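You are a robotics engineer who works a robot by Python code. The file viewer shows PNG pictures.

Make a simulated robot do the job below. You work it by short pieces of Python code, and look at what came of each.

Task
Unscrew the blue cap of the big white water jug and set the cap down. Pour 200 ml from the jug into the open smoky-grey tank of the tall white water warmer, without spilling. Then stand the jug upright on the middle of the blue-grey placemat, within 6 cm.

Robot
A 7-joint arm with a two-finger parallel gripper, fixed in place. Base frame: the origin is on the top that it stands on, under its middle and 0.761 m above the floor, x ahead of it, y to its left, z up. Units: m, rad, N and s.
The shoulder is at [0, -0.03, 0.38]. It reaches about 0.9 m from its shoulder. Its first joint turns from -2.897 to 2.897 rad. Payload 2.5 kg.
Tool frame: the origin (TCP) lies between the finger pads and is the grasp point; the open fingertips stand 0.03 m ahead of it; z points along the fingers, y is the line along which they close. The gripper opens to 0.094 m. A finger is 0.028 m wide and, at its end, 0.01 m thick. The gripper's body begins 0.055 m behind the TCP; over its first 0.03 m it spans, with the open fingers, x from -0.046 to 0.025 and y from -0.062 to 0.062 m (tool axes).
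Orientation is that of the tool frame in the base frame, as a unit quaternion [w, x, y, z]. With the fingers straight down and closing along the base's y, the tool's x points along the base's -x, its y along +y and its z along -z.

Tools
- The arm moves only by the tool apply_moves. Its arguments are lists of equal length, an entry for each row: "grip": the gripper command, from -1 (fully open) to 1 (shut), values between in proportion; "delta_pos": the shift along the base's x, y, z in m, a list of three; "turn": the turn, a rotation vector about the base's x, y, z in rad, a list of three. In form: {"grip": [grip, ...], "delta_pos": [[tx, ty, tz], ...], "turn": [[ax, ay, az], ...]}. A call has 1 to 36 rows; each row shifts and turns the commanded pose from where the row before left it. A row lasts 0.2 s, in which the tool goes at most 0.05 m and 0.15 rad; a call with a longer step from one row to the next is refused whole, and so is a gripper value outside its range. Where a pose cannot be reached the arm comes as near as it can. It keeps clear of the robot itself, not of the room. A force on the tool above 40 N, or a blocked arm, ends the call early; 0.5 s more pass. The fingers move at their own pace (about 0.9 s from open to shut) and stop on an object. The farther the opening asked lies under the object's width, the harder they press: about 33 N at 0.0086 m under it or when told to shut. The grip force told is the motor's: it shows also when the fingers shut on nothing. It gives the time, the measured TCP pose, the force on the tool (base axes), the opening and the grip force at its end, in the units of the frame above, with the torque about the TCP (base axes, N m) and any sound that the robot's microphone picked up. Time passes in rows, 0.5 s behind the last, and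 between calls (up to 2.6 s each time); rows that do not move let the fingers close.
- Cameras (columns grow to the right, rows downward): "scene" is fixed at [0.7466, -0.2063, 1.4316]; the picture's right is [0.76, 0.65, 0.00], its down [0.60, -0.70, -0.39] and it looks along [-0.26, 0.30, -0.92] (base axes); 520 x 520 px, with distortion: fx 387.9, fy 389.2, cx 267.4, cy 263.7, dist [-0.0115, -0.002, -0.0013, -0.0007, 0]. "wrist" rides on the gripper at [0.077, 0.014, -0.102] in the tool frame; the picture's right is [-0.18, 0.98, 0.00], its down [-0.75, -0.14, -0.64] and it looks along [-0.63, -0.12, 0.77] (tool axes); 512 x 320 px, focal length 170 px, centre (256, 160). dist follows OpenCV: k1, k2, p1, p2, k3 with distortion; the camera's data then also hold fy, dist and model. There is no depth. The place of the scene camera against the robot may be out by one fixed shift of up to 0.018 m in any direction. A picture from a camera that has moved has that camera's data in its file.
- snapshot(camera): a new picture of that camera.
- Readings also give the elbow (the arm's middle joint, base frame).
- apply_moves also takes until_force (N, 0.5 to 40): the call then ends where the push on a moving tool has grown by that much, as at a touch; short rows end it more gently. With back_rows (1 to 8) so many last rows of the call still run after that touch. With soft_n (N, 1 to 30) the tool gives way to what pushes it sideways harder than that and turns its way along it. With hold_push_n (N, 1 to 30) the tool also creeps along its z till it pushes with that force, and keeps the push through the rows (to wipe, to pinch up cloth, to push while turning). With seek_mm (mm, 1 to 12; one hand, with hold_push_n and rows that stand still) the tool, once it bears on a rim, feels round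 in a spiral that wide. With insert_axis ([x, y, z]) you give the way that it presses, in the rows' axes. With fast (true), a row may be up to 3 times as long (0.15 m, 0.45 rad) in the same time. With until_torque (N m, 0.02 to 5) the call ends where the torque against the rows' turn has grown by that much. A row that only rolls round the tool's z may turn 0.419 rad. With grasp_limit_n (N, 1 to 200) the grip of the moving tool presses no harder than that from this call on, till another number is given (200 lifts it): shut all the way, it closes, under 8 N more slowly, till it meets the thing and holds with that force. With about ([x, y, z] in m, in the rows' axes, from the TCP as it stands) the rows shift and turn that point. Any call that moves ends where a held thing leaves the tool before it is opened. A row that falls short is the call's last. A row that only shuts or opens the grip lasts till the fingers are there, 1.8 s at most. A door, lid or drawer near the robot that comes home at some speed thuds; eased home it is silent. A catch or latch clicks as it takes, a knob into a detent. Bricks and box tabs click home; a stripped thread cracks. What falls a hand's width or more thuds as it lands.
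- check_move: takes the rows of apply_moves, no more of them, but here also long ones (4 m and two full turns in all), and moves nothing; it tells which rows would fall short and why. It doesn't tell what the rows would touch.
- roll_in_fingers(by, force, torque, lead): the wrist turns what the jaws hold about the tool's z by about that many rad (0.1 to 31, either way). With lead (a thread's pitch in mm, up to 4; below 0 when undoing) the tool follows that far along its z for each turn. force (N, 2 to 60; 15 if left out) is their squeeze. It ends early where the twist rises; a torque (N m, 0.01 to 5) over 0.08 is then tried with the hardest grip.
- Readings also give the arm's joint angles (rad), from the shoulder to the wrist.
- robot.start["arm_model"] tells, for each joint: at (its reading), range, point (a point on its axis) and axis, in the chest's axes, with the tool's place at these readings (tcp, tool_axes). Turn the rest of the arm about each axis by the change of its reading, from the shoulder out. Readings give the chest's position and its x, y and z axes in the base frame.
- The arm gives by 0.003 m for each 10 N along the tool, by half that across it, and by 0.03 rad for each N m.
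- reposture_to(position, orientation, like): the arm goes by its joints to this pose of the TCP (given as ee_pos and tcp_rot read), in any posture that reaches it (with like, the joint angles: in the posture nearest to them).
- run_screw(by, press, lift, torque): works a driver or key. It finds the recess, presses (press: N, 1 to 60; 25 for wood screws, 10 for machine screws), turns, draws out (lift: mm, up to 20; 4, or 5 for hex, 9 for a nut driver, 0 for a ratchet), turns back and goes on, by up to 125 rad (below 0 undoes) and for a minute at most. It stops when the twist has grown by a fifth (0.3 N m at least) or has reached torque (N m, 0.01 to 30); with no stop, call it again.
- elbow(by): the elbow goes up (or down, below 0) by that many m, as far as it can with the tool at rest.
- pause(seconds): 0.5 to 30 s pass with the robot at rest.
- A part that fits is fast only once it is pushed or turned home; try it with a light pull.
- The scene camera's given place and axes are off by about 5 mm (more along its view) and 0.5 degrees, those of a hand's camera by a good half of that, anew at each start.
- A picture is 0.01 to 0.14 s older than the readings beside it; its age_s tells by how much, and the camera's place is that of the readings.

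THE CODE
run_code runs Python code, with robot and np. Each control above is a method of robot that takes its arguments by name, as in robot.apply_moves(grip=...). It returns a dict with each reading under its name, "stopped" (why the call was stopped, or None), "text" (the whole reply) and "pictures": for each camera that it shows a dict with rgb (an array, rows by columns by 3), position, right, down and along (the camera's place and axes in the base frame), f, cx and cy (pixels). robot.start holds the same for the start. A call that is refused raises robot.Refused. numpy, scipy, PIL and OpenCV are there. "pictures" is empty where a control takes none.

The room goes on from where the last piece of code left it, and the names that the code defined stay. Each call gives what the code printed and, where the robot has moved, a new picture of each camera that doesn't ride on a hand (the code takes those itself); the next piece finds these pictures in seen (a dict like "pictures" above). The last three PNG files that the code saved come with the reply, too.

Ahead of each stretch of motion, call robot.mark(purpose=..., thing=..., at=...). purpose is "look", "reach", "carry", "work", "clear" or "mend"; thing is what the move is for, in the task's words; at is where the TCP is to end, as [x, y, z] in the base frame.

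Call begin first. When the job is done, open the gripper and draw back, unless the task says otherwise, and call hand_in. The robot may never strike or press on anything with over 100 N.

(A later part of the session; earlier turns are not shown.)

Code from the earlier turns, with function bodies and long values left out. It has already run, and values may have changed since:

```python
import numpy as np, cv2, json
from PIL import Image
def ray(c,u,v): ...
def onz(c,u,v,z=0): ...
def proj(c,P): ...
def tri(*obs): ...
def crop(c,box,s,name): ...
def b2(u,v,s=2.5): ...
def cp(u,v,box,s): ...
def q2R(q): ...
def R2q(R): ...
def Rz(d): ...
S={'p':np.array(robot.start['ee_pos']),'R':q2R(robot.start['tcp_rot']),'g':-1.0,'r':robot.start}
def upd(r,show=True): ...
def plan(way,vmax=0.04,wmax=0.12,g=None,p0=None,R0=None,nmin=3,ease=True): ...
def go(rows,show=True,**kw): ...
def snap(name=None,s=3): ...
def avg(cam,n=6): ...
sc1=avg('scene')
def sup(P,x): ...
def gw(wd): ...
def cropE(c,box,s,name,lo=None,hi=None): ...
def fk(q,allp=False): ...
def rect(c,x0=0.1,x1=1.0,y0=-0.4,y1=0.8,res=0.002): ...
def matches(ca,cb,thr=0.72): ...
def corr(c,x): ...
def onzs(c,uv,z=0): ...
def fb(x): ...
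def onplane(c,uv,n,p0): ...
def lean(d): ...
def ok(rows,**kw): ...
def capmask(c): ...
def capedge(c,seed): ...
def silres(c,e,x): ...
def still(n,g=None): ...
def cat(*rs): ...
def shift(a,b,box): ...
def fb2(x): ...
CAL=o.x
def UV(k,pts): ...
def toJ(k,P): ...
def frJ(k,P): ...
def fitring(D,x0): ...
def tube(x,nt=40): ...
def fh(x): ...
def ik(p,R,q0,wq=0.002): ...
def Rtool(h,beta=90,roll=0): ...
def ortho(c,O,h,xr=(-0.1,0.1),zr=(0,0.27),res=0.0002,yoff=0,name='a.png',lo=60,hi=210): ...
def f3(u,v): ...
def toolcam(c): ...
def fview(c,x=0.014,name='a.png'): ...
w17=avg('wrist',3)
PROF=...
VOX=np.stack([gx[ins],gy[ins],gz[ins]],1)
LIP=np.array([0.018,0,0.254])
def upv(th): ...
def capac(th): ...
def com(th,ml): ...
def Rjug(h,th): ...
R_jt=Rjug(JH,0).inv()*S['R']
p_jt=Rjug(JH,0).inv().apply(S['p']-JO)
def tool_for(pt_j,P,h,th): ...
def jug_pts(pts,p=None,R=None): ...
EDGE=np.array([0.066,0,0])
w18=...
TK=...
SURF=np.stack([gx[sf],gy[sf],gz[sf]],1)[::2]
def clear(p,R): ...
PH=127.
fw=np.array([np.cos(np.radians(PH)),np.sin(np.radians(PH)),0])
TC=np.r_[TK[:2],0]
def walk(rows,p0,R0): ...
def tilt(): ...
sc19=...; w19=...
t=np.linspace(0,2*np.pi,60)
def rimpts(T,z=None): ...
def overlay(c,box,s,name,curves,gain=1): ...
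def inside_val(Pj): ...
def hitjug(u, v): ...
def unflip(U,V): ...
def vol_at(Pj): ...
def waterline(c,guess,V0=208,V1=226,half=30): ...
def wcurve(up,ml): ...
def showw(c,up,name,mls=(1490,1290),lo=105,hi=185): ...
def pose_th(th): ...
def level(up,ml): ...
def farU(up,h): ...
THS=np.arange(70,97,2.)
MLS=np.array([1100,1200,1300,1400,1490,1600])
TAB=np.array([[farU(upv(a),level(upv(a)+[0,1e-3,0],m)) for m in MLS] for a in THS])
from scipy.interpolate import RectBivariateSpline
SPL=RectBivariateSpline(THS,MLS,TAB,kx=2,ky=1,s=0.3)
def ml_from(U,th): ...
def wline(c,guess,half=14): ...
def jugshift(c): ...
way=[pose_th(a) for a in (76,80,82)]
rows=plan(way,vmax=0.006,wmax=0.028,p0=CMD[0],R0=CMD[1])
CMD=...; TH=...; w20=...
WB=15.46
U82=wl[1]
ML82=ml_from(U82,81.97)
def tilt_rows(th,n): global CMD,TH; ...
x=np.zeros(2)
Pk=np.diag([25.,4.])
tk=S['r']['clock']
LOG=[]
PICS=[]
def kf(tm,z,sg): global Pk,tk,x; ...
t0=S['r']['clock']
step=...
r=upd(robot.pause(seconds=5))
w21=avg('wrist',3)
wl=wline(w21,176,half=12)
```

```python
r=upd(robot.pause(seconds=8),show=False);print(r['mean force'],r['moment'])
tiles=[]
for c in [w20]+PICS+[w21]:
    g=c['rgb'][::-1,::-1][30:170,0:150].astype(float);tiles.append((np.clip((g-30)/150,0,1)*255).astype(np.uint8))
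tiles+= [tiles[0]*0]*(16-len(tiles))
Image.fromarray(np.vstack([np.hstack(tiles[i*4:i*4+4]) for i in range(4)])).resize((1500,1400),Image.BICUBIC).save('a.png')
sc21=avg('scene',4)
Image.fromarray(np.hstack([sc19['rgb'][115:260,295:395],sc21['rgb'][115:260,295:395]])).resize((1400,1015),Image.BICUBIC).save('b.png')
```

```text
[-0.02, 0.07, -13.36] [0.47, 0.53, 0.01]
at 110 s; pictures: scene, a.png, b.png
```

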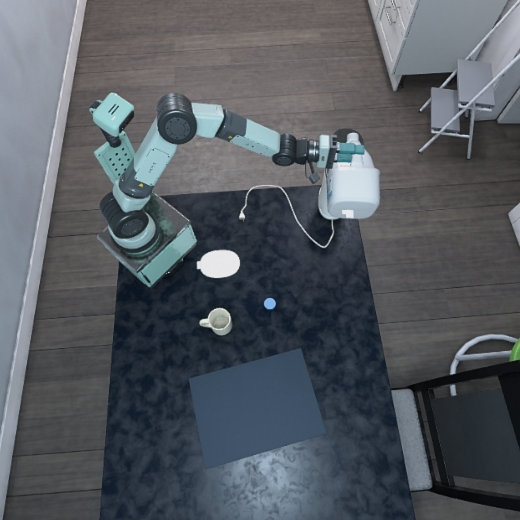

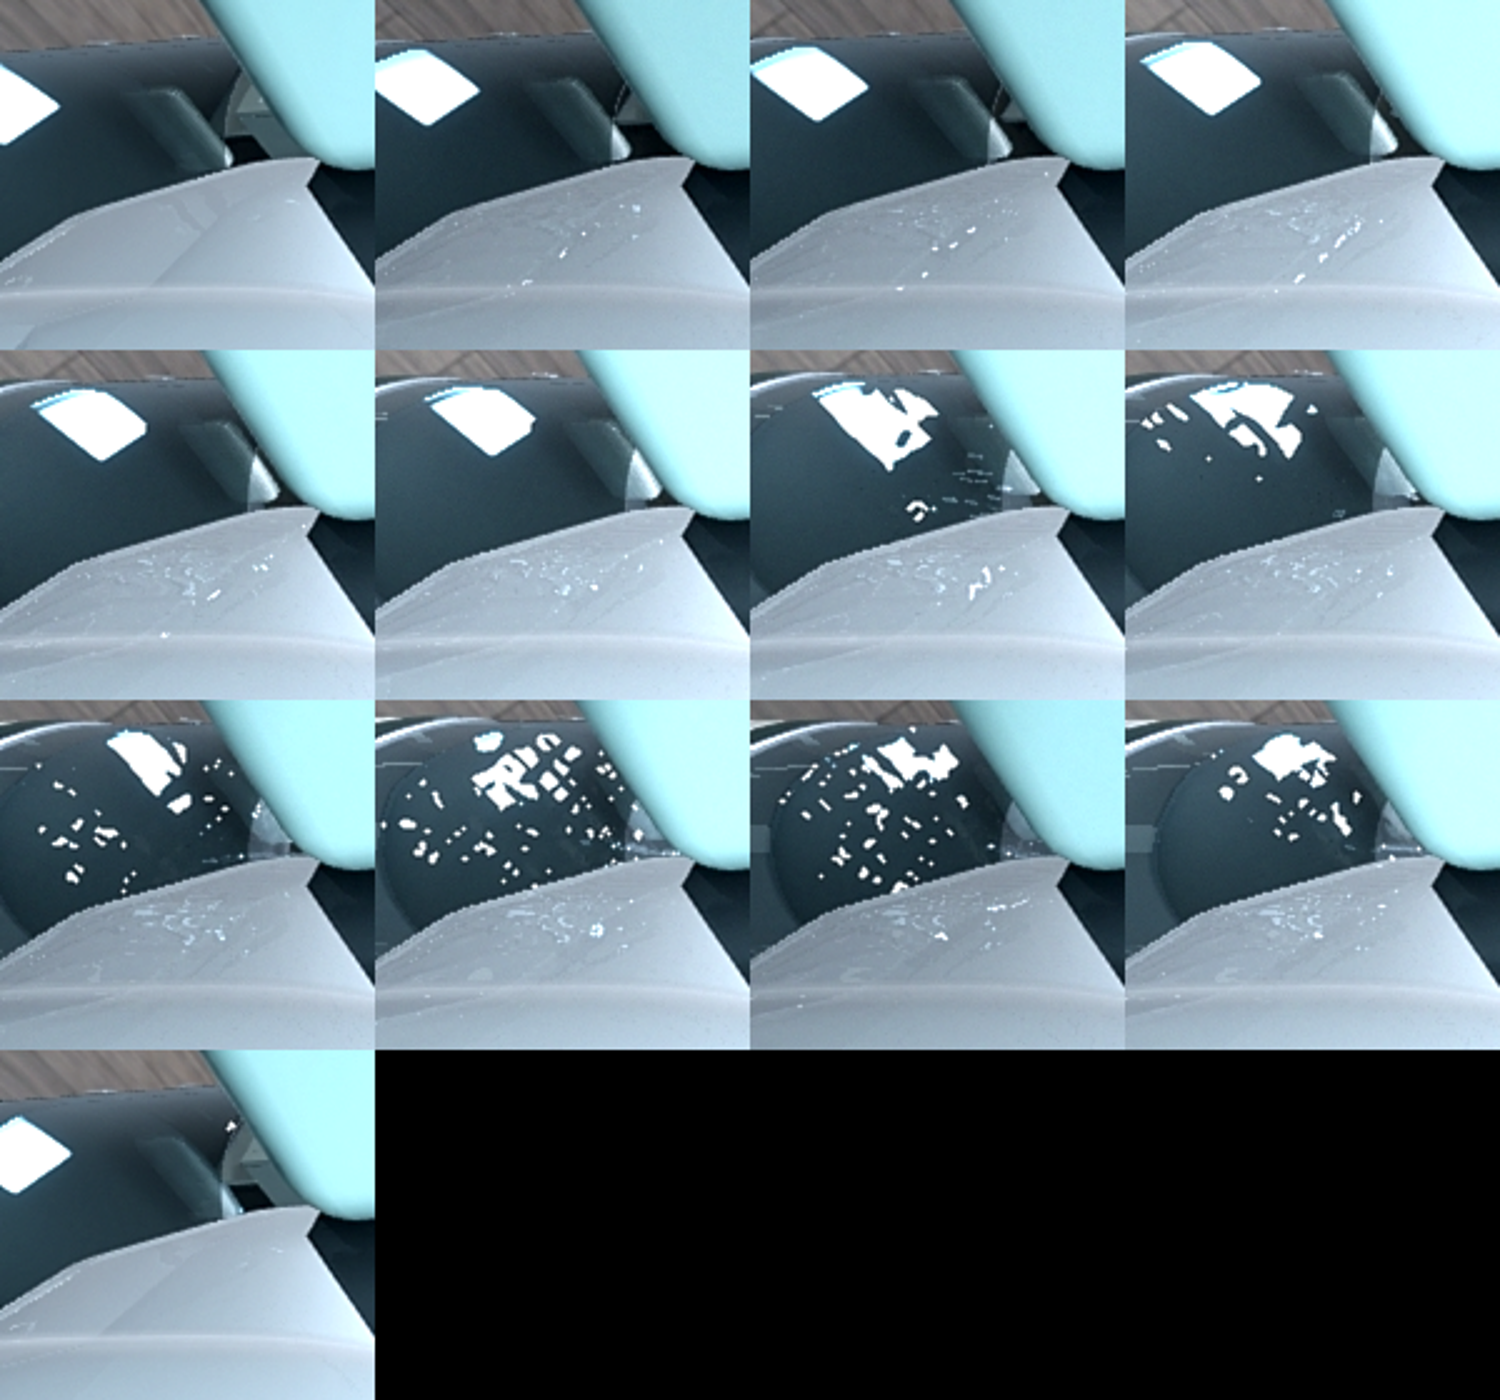

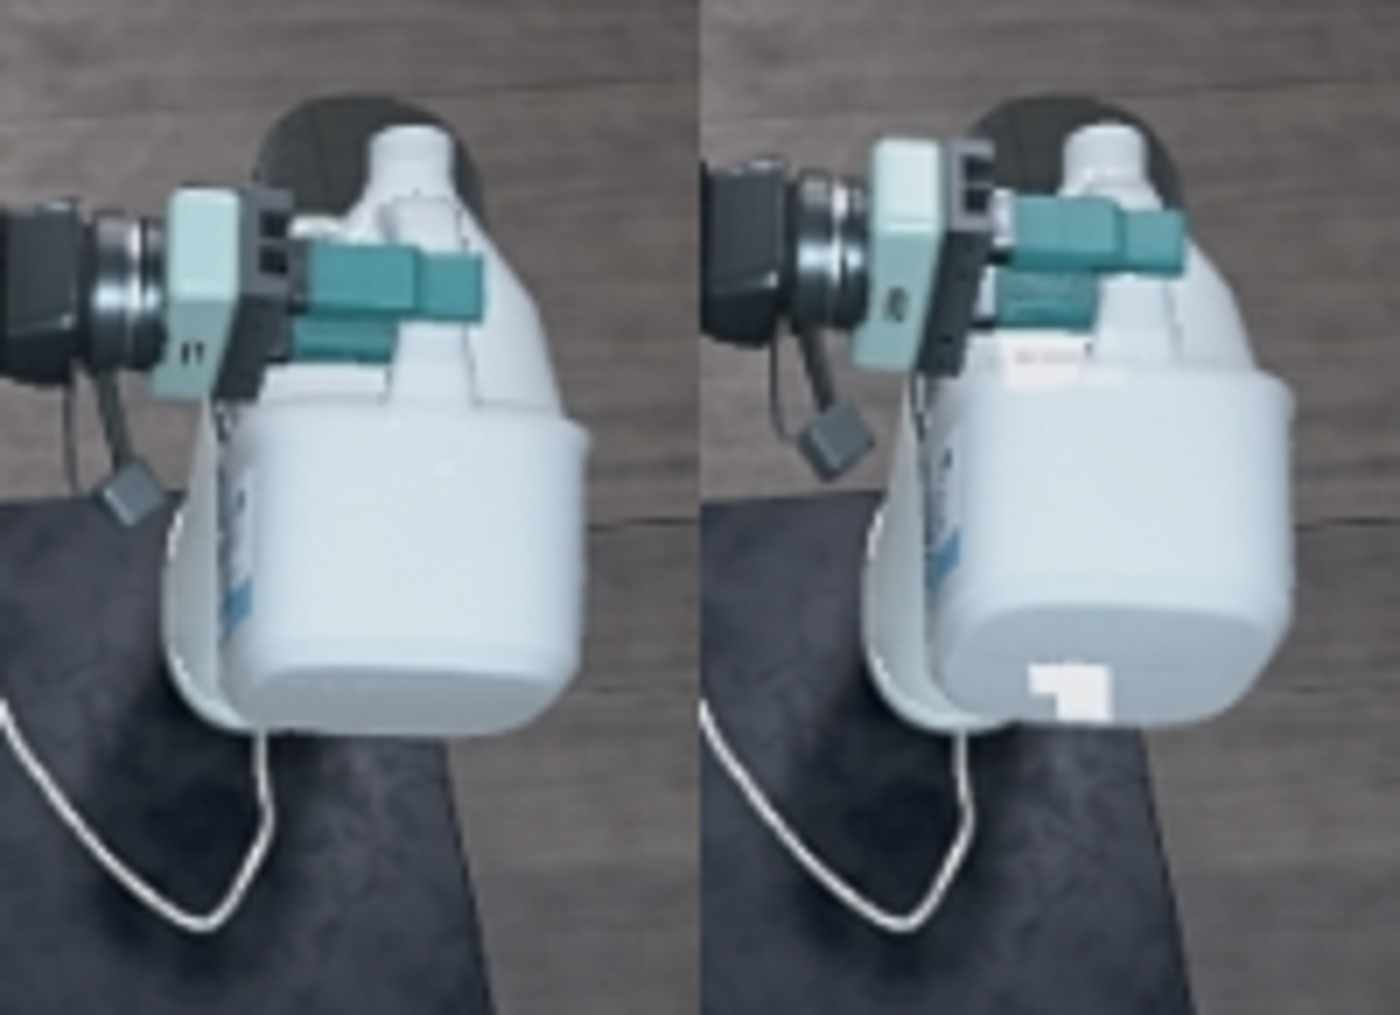

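```python
Cs=corr(sc21,CAL);mat=np.array([onz(Cs,*b2(u,v),.003) for u,v in [(473,947),(752,870),(815,1083),(513,1172)]]);MC=mat.mean(0);print(MC)
MC=np.array([0.663,-0.176,0.003]);HF=80.
E1=MC+Rz(HF).apply(EDGE)
way=[tool_for(LIP,TC-0.046*fw+[0,0,TK[2]+0.088],PH,71),tool_for(LIP,[0.485,0.535,0.47],114,53),tool_for(LIP,[0.62,0.30,0.43],97,36),
     tool_for(EDGE,E1+[-0.003,0.05,0.085],83,29),tool_for(EDGE,E1+[0,0,0.022],HF,20)]
rows=plan(way,vmax=0.04,wmax=0.085,p0=CMD[0],R0=CMD[1])
wk=walk(rows,*CMD);mc=min(clear(p,R) for p,R in wk);print(mc,[round(jug_pts(SURF,p,R)[:,2].min(),3) for p,R in wk][::3],way[-1][0])
if mc>0.015 and len(rows['grip'])<=36 and ok(rows):
    robot.mark(purpose='carry',thing='water jug, to the middle of the placemat',at=tool_for(EDGE,E1,HF,0)[0].tolist())
    r=go(rows);CMD=way[-1]
    w22=snap();Image.fromarray(w22['rgb'][::-1,::-1]).resize((1536,960),Image.BICUBIC).save('a.png');print(jugshift(w22),jug_pts(EDGE))
else: print(len(rows['grip']))
```

```text
[ 0.6618 -0.1771  0.003 ]
0.019949090178823063 [np.float64(0.347), np.float64(0.33), np.float64(0.3), np.float64(0.267), np.float64(0.232), np.float64(0.196), np.float64(0.159), np.float64(0.118), np.float64(0.063), np.float64(0.026)] [ 0.6516 -0.1739  0.2145]
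28 rows: every row is in reach
clock: 116.2
ee_pos: [0.6523, -0.1736, 0.2151]
tcp_rot: [0.667, -0.117, 0.698, -0.235]
contact_force: [-0.1, 0.6, -13.3]
moment: [-0.25, 0.23, 0.0]
opening: 0.0242
grip_force: 33.3
joint angles: [-0.04, 1.129, -0.358, 1.787, 0.056, -1.302, -0.197]
elbow: [0.3482, -0.0295, 0.5034]
joints allow a turn about the tool's z of: [5.061, -4.189]
chest position: [-0.0002, -0.0011, 0.3808]
chest axes: [[1.0, 0.0, -0.0003], [0.0, 1.0, 0.0001], [0.0003, -0.0001, 1.0]]
[-0.6733 -1.8907] [ 0.6736 -0.1135  0.0246]
at 116 s; pictures: scene, a.png
```

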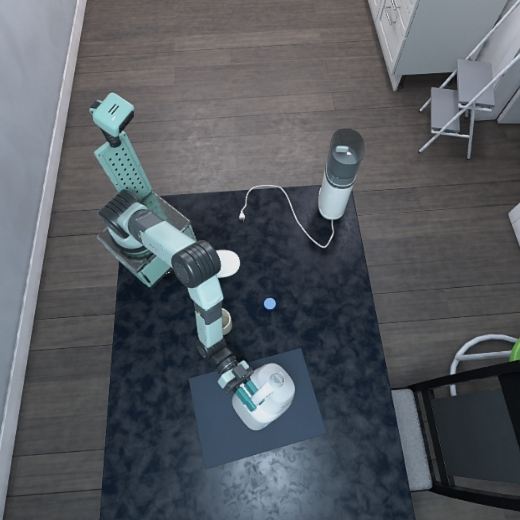

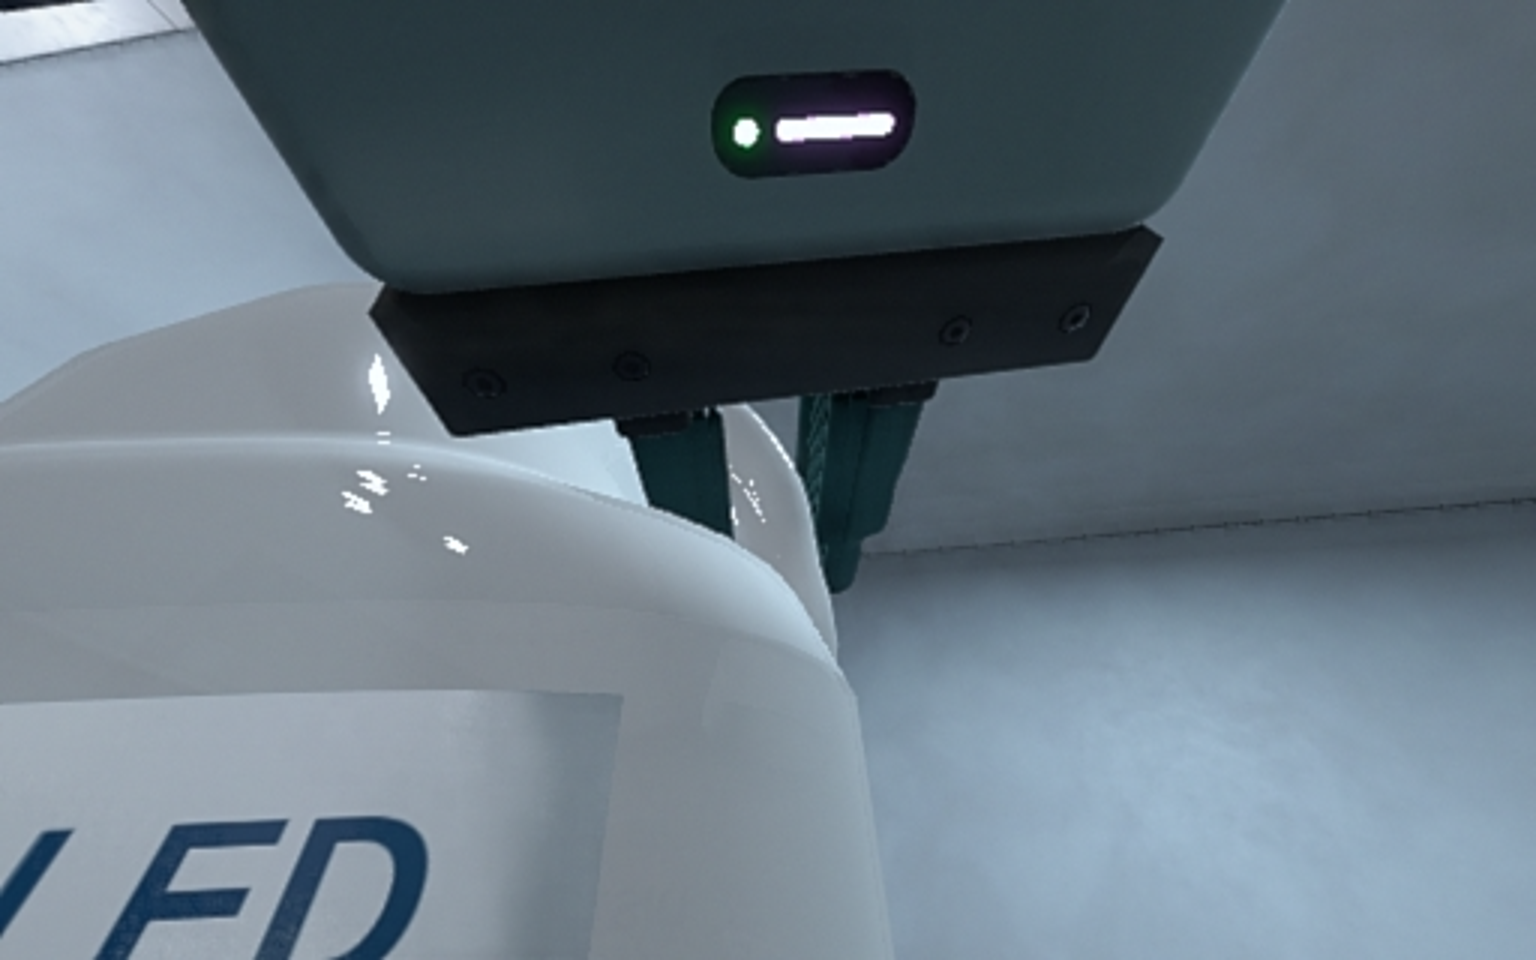

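```python
way=[tool_for(EDGE,E1+[0,0,dz],HF,th) for th,dz in [(13,0.008),(6,0.003),(0,0.0005)]]
rows=cat(plan(way,vmax=0.012,wmax=0.05,p0=CMD[0],R0=CMD[1]),still(2))
if ok(rows):
    r=go(rows);CMD=way[-1];print(CMD[0],tilt())
    w23=avg('wrist',3)
    Image.fromarray(np.vstack([w17['rgb'][::-1,::-1][130:,:320],w23['rgb'][::-1,::-1][130:,:320]])).resize((1280,1520),Image.BICUBIC).save('a.png')
```

```text
13 rows: every row is in reach
clock: 118.9
ee_pos: [0.6414, -0.2365, 0.1608]
tcp_rot: [0.7, 0.015, 0.706, -0.11]
contact_force: [0.1, -1.2, -7.7]
mean force: [-0.71, -1.36, -6.95]
moment: [-0.26, -0.05, -0.07]
opening: 0.0241
grip_force: 33.6
joint angles: [0.166, 1.257, -0.26, 1.669, -0.072, -1.365, 0.126]
elbow: [0.352, -0.0993, 0.459]
joints allow a turn about the tool's z of: [4.538, -4.189]
chest position: [-0.0003, -0.0011, 0.3808]
chest axes: [[1.0, 0.0, -0.0002], [0.0, 1.0, 0.0], [0.0002, 0.0, 1.0]]
[ 0.641  -0.2338  0.159 ] 0.3238400864787308
at 119 s; pictures: scene, a.png
```

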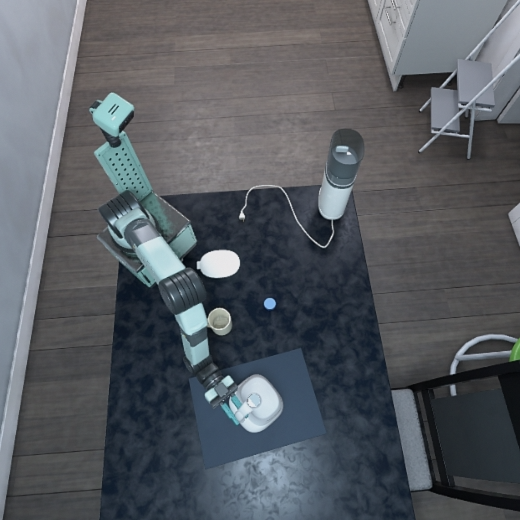

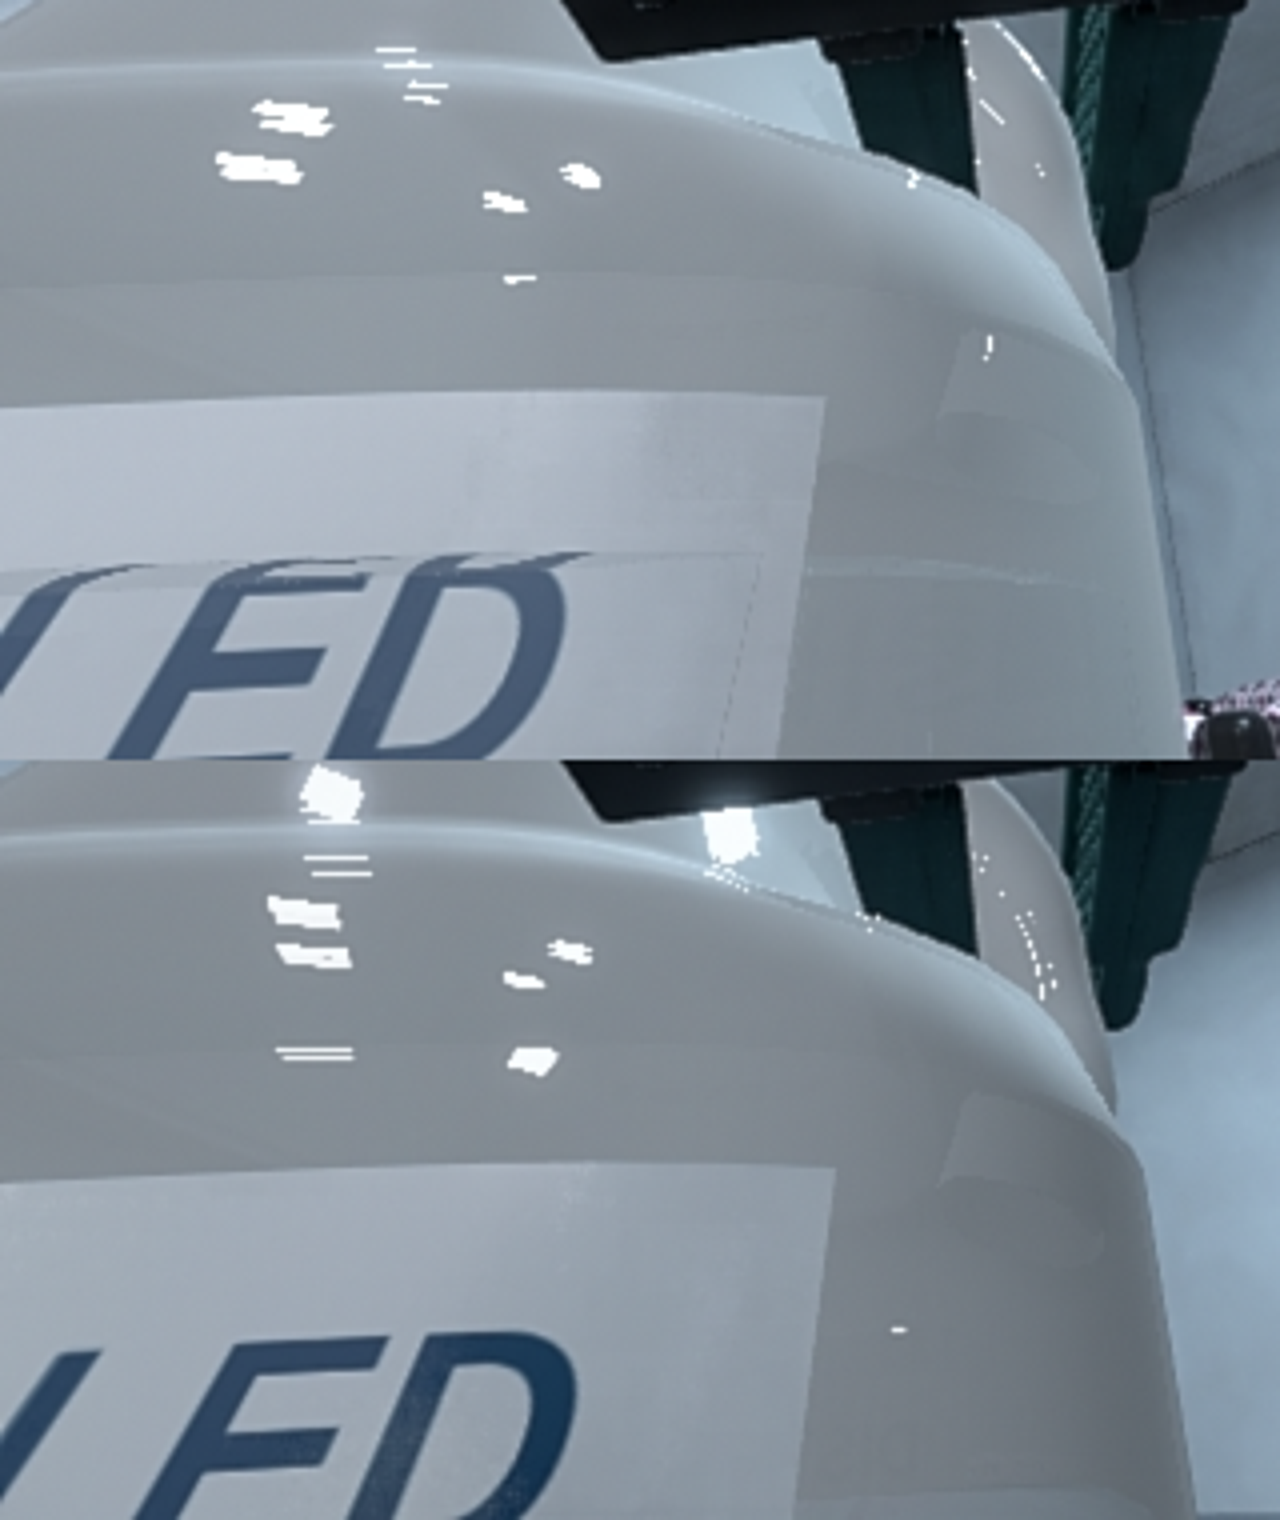

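```python
r=go(cat(dict(grip=[1.0],delta_pos=[[0,0,-0.0018]],turn=[[0,0,0]]),still(2)))
if abs(r['mean force'][2])<5:
    robot.mark(purpose='clear',thing='water jug',at=(S['p']-0.12*S['R'].as_matrix()[:,2]+[0,0,0.05]).tolist())
    r=go(still(1,gw(0.029)))
    w24=avg('wrist',3);Image.fromarray(w24['rgb'][::-1,::-1]).resize((1536,960),Image.BICUBIC).save('a.png')
```

```text
clock: 119.6
ee_pos: [0.6409, -0.2364, 0.1606]
tcp_rot: [0.7, 0.016, 0.706, -0.111]
contact_force: [-0.5, -3.1, -3.9]
mean force: [0.15, -2.76, -4.88]
moment: [-0.21, 0.01, -0.07]
opening: 0.0241
grip_force: 32.7
joint angles: [0.168, 1.258, -0.258, 1.67, -0.068, -1.368, 0.126]
elbow: [0.3507, -0.0976, 0.4578]
joints allow a turn about the tool's z of: [4.538, -4.189]
chest position: [-0.0003, -0.0011, 0.3808]
chest axes: [[1.0, 0.0, -0.0001], [0.0, 1.0, 0.0], [0.0001, 0.0, 1.0]]
clock: 121.0
ee_pos: [0.6414, -0.2353, 0.1627]
tcp_rot: [0.701, 0.016, 0.704, -0.111]
contact_force: [0.6, -1.3, 1.5]
mean force: [-0.04, -0.37, -3.28]
moment: [0.02, -0.02, 0.0]
opening: 0.0293
grip_force: 0.0
joint angles: [0.168, 1.255, -0.258, 1.67, -0.066, -1.367, 0.126]
elbow: [0.3516, -0.0986, 0.46]
joints allow a turn about the tool's z of: [4.538, -4.363]
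chest position: [-0.0003, -0.0011, 0.3808]
chest axes: [[1.0, 0.0, 0.0], [0.0, 1.0, 0.0], [0.0, 0.0, 1.0]]
at 121 s; pictures: scene, a.png
```

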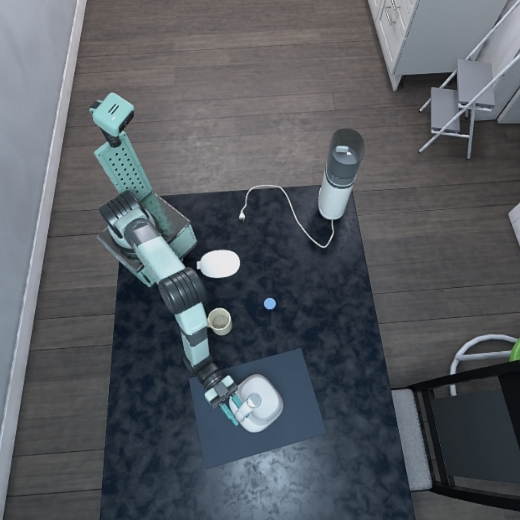

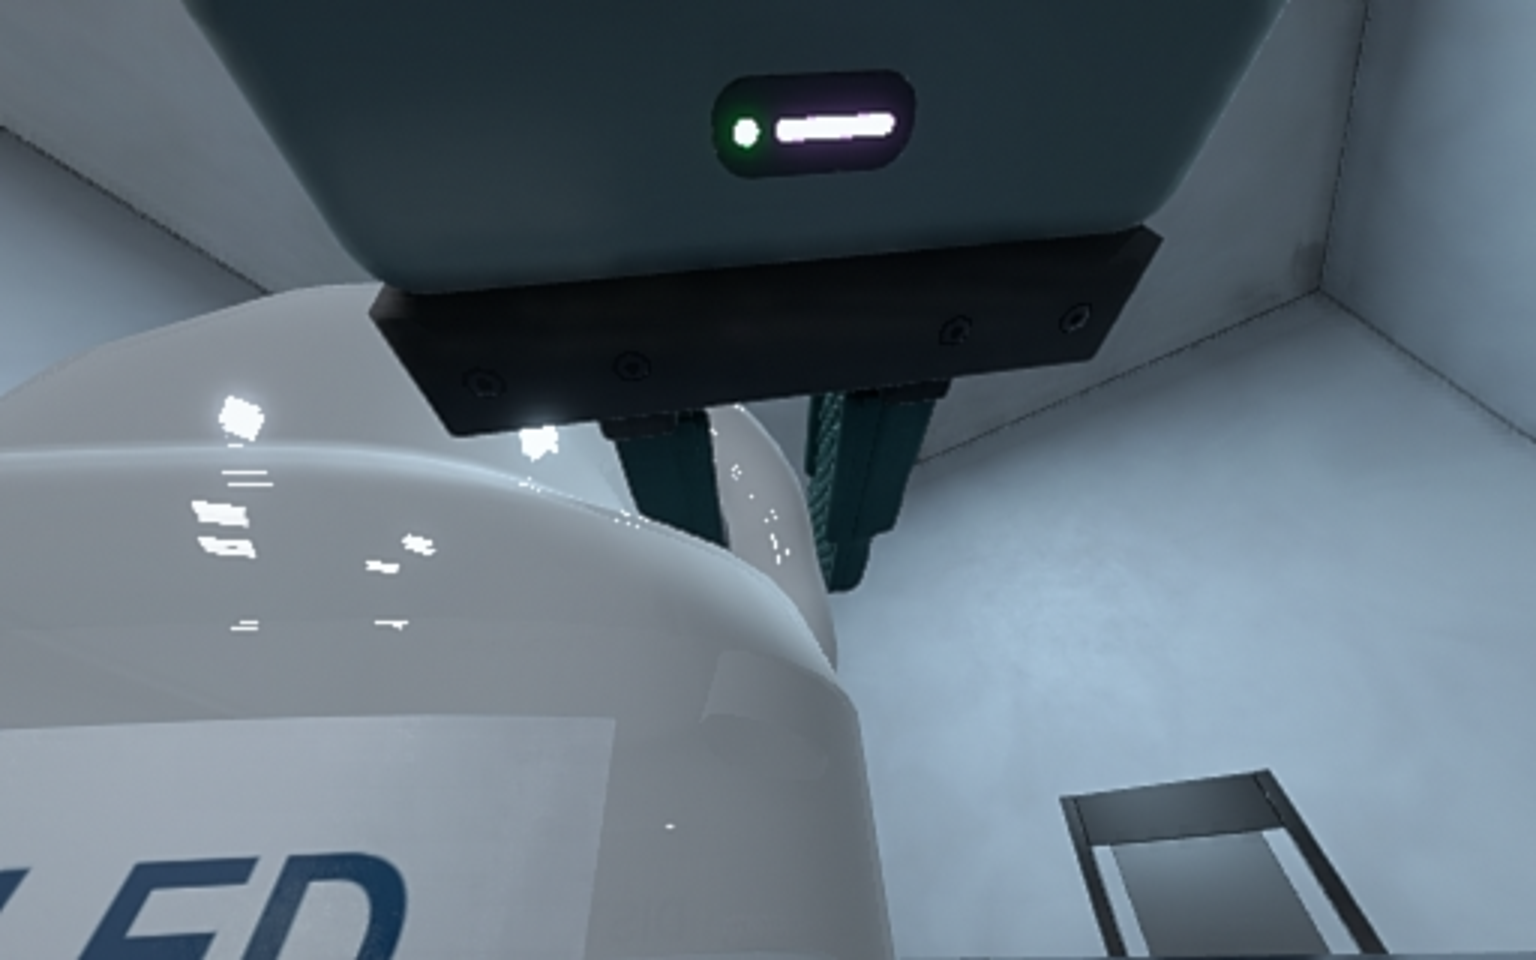

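```python
z_=S['R'].as_matrix()[:,2].copy();z_[2]=0
D=[-0.008*z_,-0.016*z_,-0.02*z_,-0.02*z_,-0.02*z_+[0,0,0.012],-0.016*z_+[0,0,0.025],-0.01*z_+[0,0,0.03],-0.005*z_+[0,0,0.025],-0.002*z_+[0,0,0.012]]
rows=dict(grip=[gw(0.029)]*5+[-1.0]*4,delta_pos=[d.tolist() for d in D],turn=[[0,0,0]]*9)
if ok(rows):
    robot.mark(purpose='clear',thing='water jug',at=(S['p']+np.sum(D,0)).tolist())
    r=go(rows)
sf_=avg('scene',4);Cf=corr(sf_,CAL)
Image.fromarray(np.hstack([sc1['rgb'][115:345,185:400],sf_['rgb'][115:345,185:400]])).resize((1720,920),Image.BICUBIC).save('a.png')
tt=np.c_[np.cos(t),np.sin(t),0*t];MCm=mat.mean(0)
overlay(Cf,(180,335,340,480),8,'b.png',[(np.r_[mat,mat[:1]],(255,0,0)),(MCm+0.02*tt+[0,0,0.254],(0,200,0)),(MCm+0.06*tt+[0,0,0.254],(255,255,0))])
Image.fromarray(np.hstack([sc1['rgb'][122:200,318:370],sf_['rgb'][122:200,318:370]])).resize((104*14,78*14),Image.BICUBIC).save('c.png')
for nm,(U,V) in (('before',(820/4,130+570/4)),('after',(830/4,130+(1497-760)/4))):
    print(nm,hitjug(*unflip(U,V)))
print('label top',hitjug(*unflip(820/4,130+397/4)),hitjug(*unflip(830/4,130+(1168-760)/4)))
```

```text
9 rows: every row is in reach
clock: 123.7
ee_pos: [0.5255, -0.2125, 0.2624]
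tcp_rot: [0.698, 0.011, 0.707, -0.114]
contact_force: [0.0, 0.6, -0.3]
moment: [0.02, -0.01, 0.0]
opening: 0.0939
grip_force: 0.1
joint angles: [0.138, 0.918, -0.326, 2.224, -0.159, -1.587, 0.113]
elbow: [0.3069, -0.084, 0.5725]
joints allow a turn about the tool's z of: [4.887, -4.538]
chest position: [-0.0003, -0.0011, 0.3808]
chest axes: [[1.0, 0.0, 0.0], [0.0, 1.0, 0.0], [0.0, 0.0, 1.0]]
before [-0.0463  0.0635  0.0837]
after [-0.0478  0.0628  0.076 ]
label top [-0.0449  0.064   0.0939] [-0.0457  0.0638  0.0932]
at 124 s; pictures: scene, a.png, b.png, c.png
```

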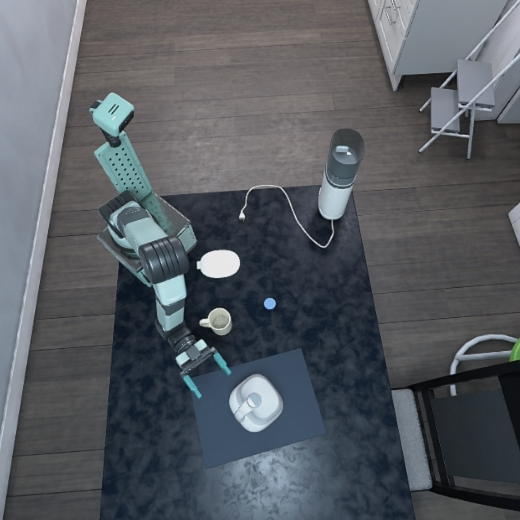

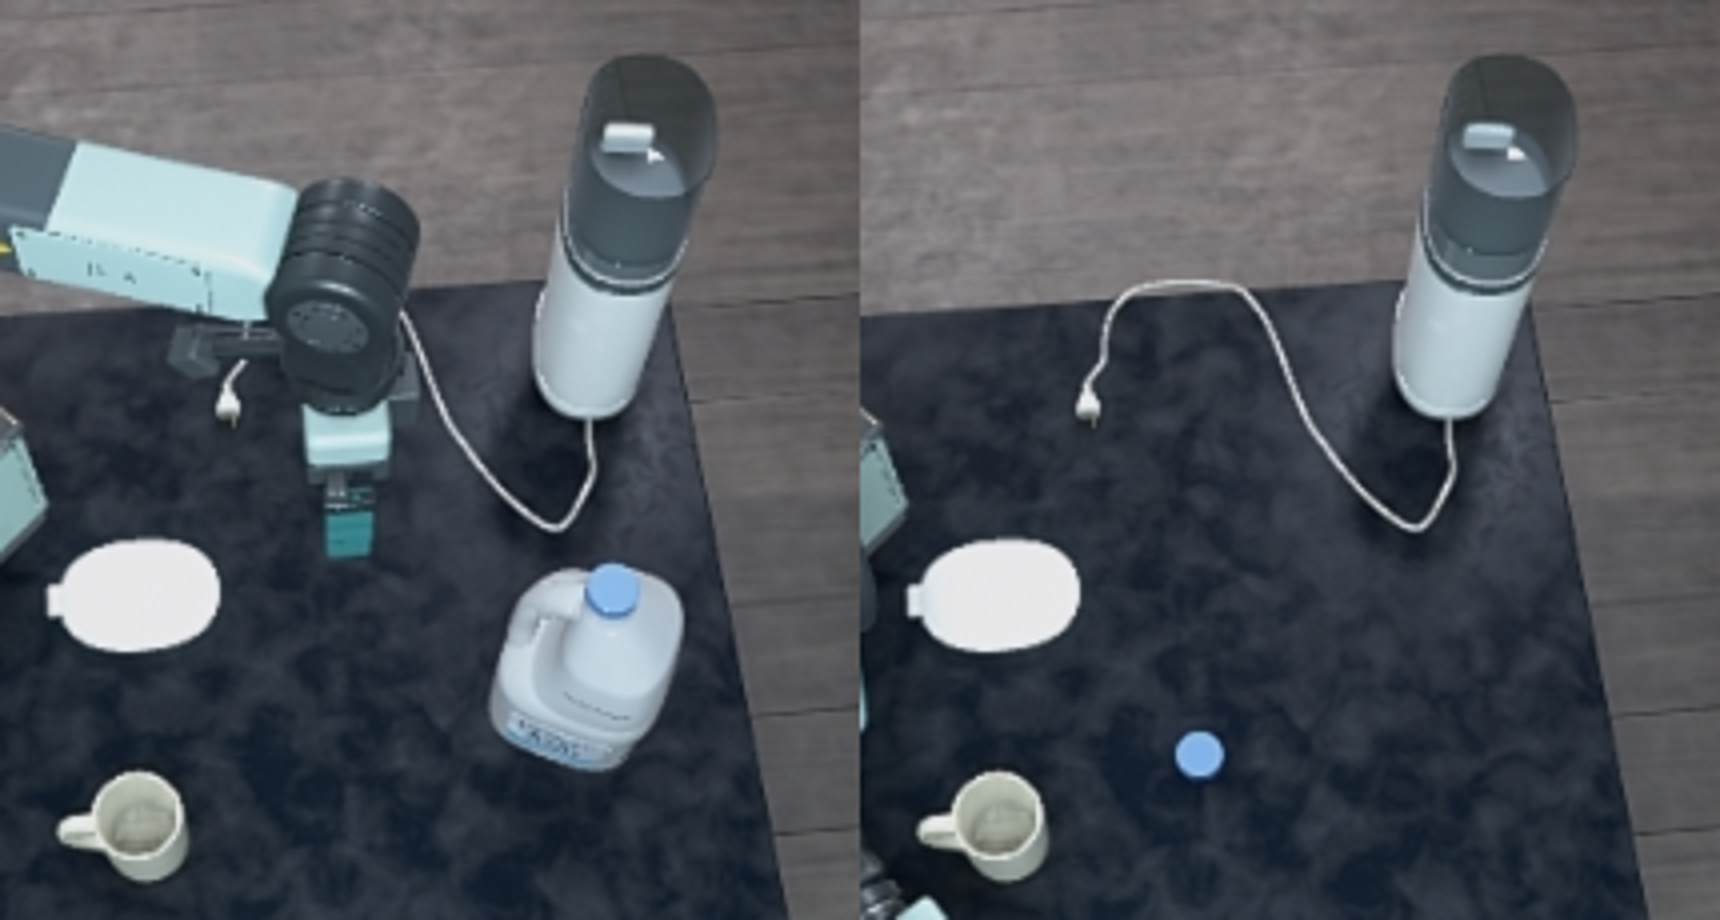

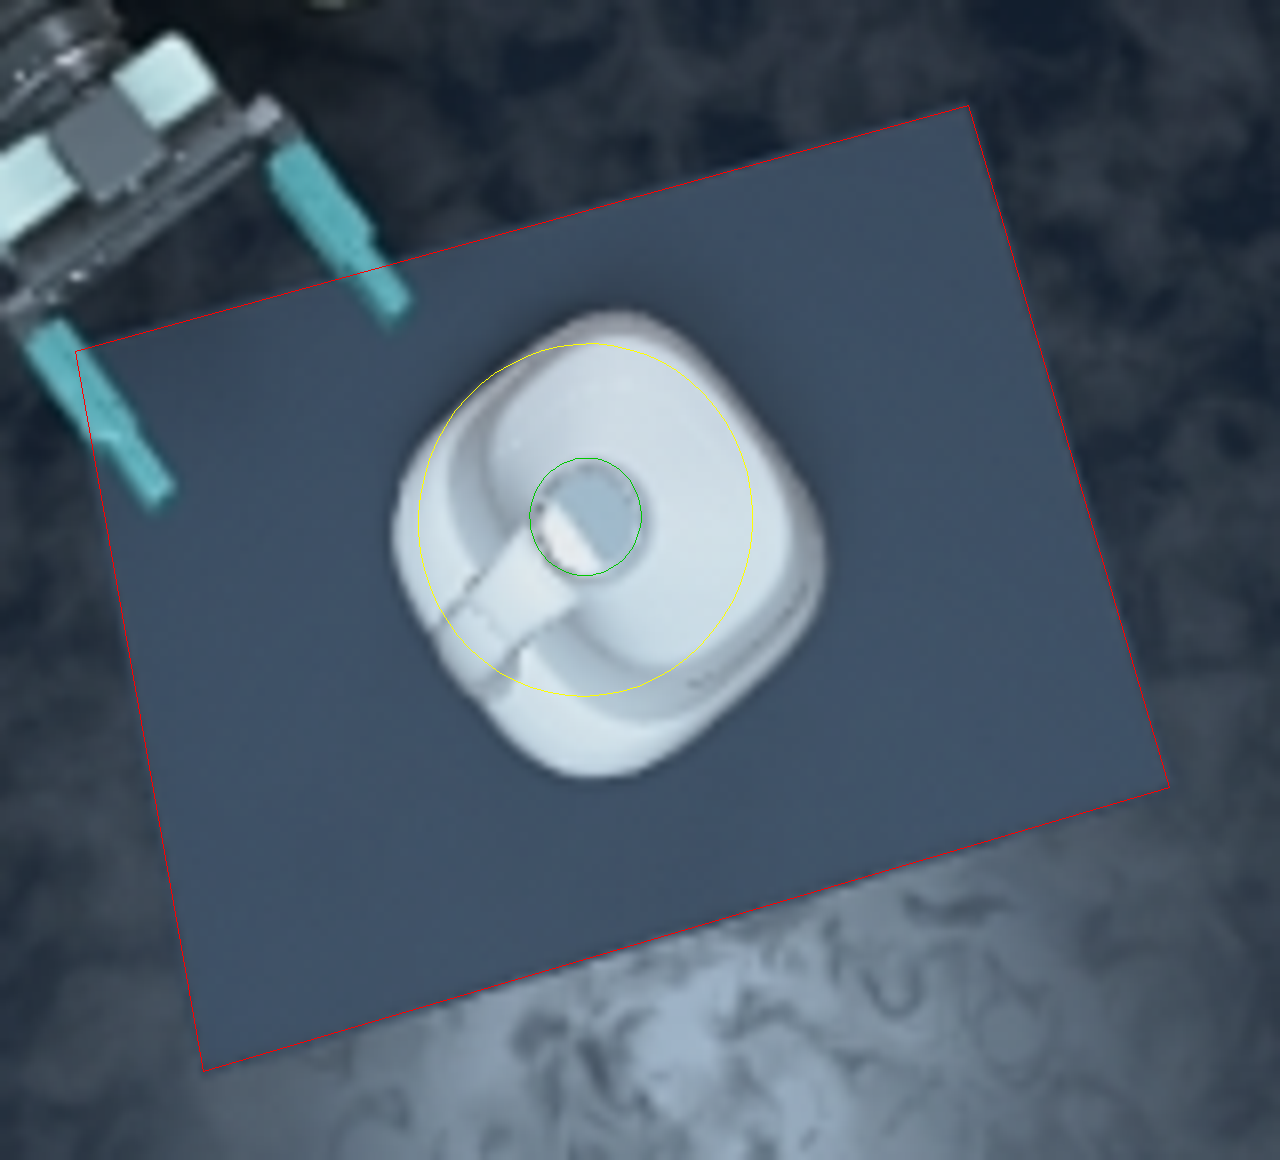

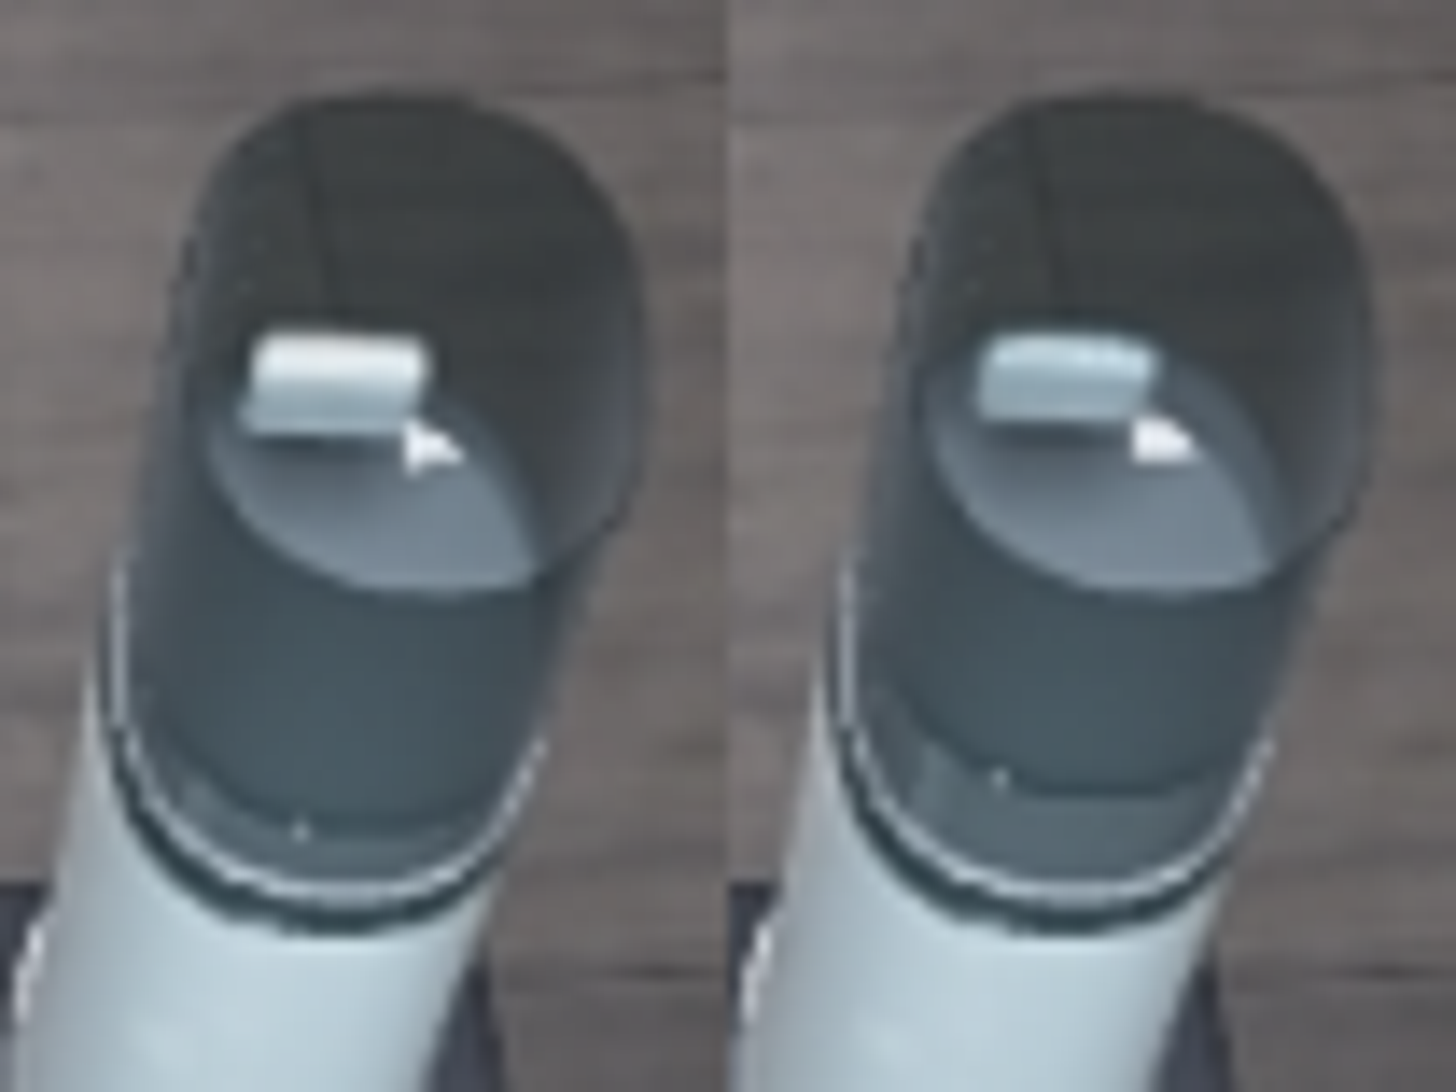

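```python
def tank_level(c,zs):
    g=c['rgb'].astype(np.float32).mean(2);T=TK.copy();T[3:5]-=0.003;out=[]
    for z in zs:
        P=rimpts(T,z);uv=proj(Cf,P);m=(np.abs(uv[:,0]-341)<6)&(uv[:,1]>uv[:,1].mean())
        uv=uv[m].astype(np.float32);out.append(cv2.remap(g,uv[None,:,0],uv[None,:,1],cv2.INTER_CUBIC).mean())
    return np.array(out)
zs=np.arange(0.24,0.31,0.0005);a=tank_level(sc1,zs);b=tank_level(sf_,zs)
from scipy.signal import argrelmin
print([(round(zs[i],4),round(float(a[i]),1)) for i in argrelmin(a,order=6)[0]],[(round(zs[i],4),round(float(b[i]),1)) for i in argrelmin(b,order=6)[0]])
T=TK.copy();T[3:5]-=0.003;P=rimpts(T);area=cv2.contourArea((P[:,:2]*1000).astype(np.float32));print('tank ml per mm',area/1000)
p,d=ray(toolcam(w19),*unflip(830/4,130+(1497-760)/4));pj=p_jt+R_jt.apply(p);dj=R_jt.apply(d);print('far wall level',pj+dj*(-0.066-pj[1])/dj[1])
print('mouth vs mat middle',onz(Cf,*cp(590,518,(180,335),8),0.257)[:2]-MCm[:2])
```

```text
[(np.float64(0.2525), 95.8), (np.float64(0.274), 78.4), (np.float64(0.2995), 86.3)] [(np.float64(0.2525), 95.6), (np.float64(0.2665), 100.2), (np.float64(0.273), 99.9), (np.float64(0.2885), 77.0)]
tank ml per mm 13.450369899385608
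far wall level [-0.0211 -0.066   0.0723]
mouth vs mat middle [0.0018 0.0006]
at 124 s; pictures: none, as the robot has not moved
```

Request:
hand_in()

```text
Handed in.
```

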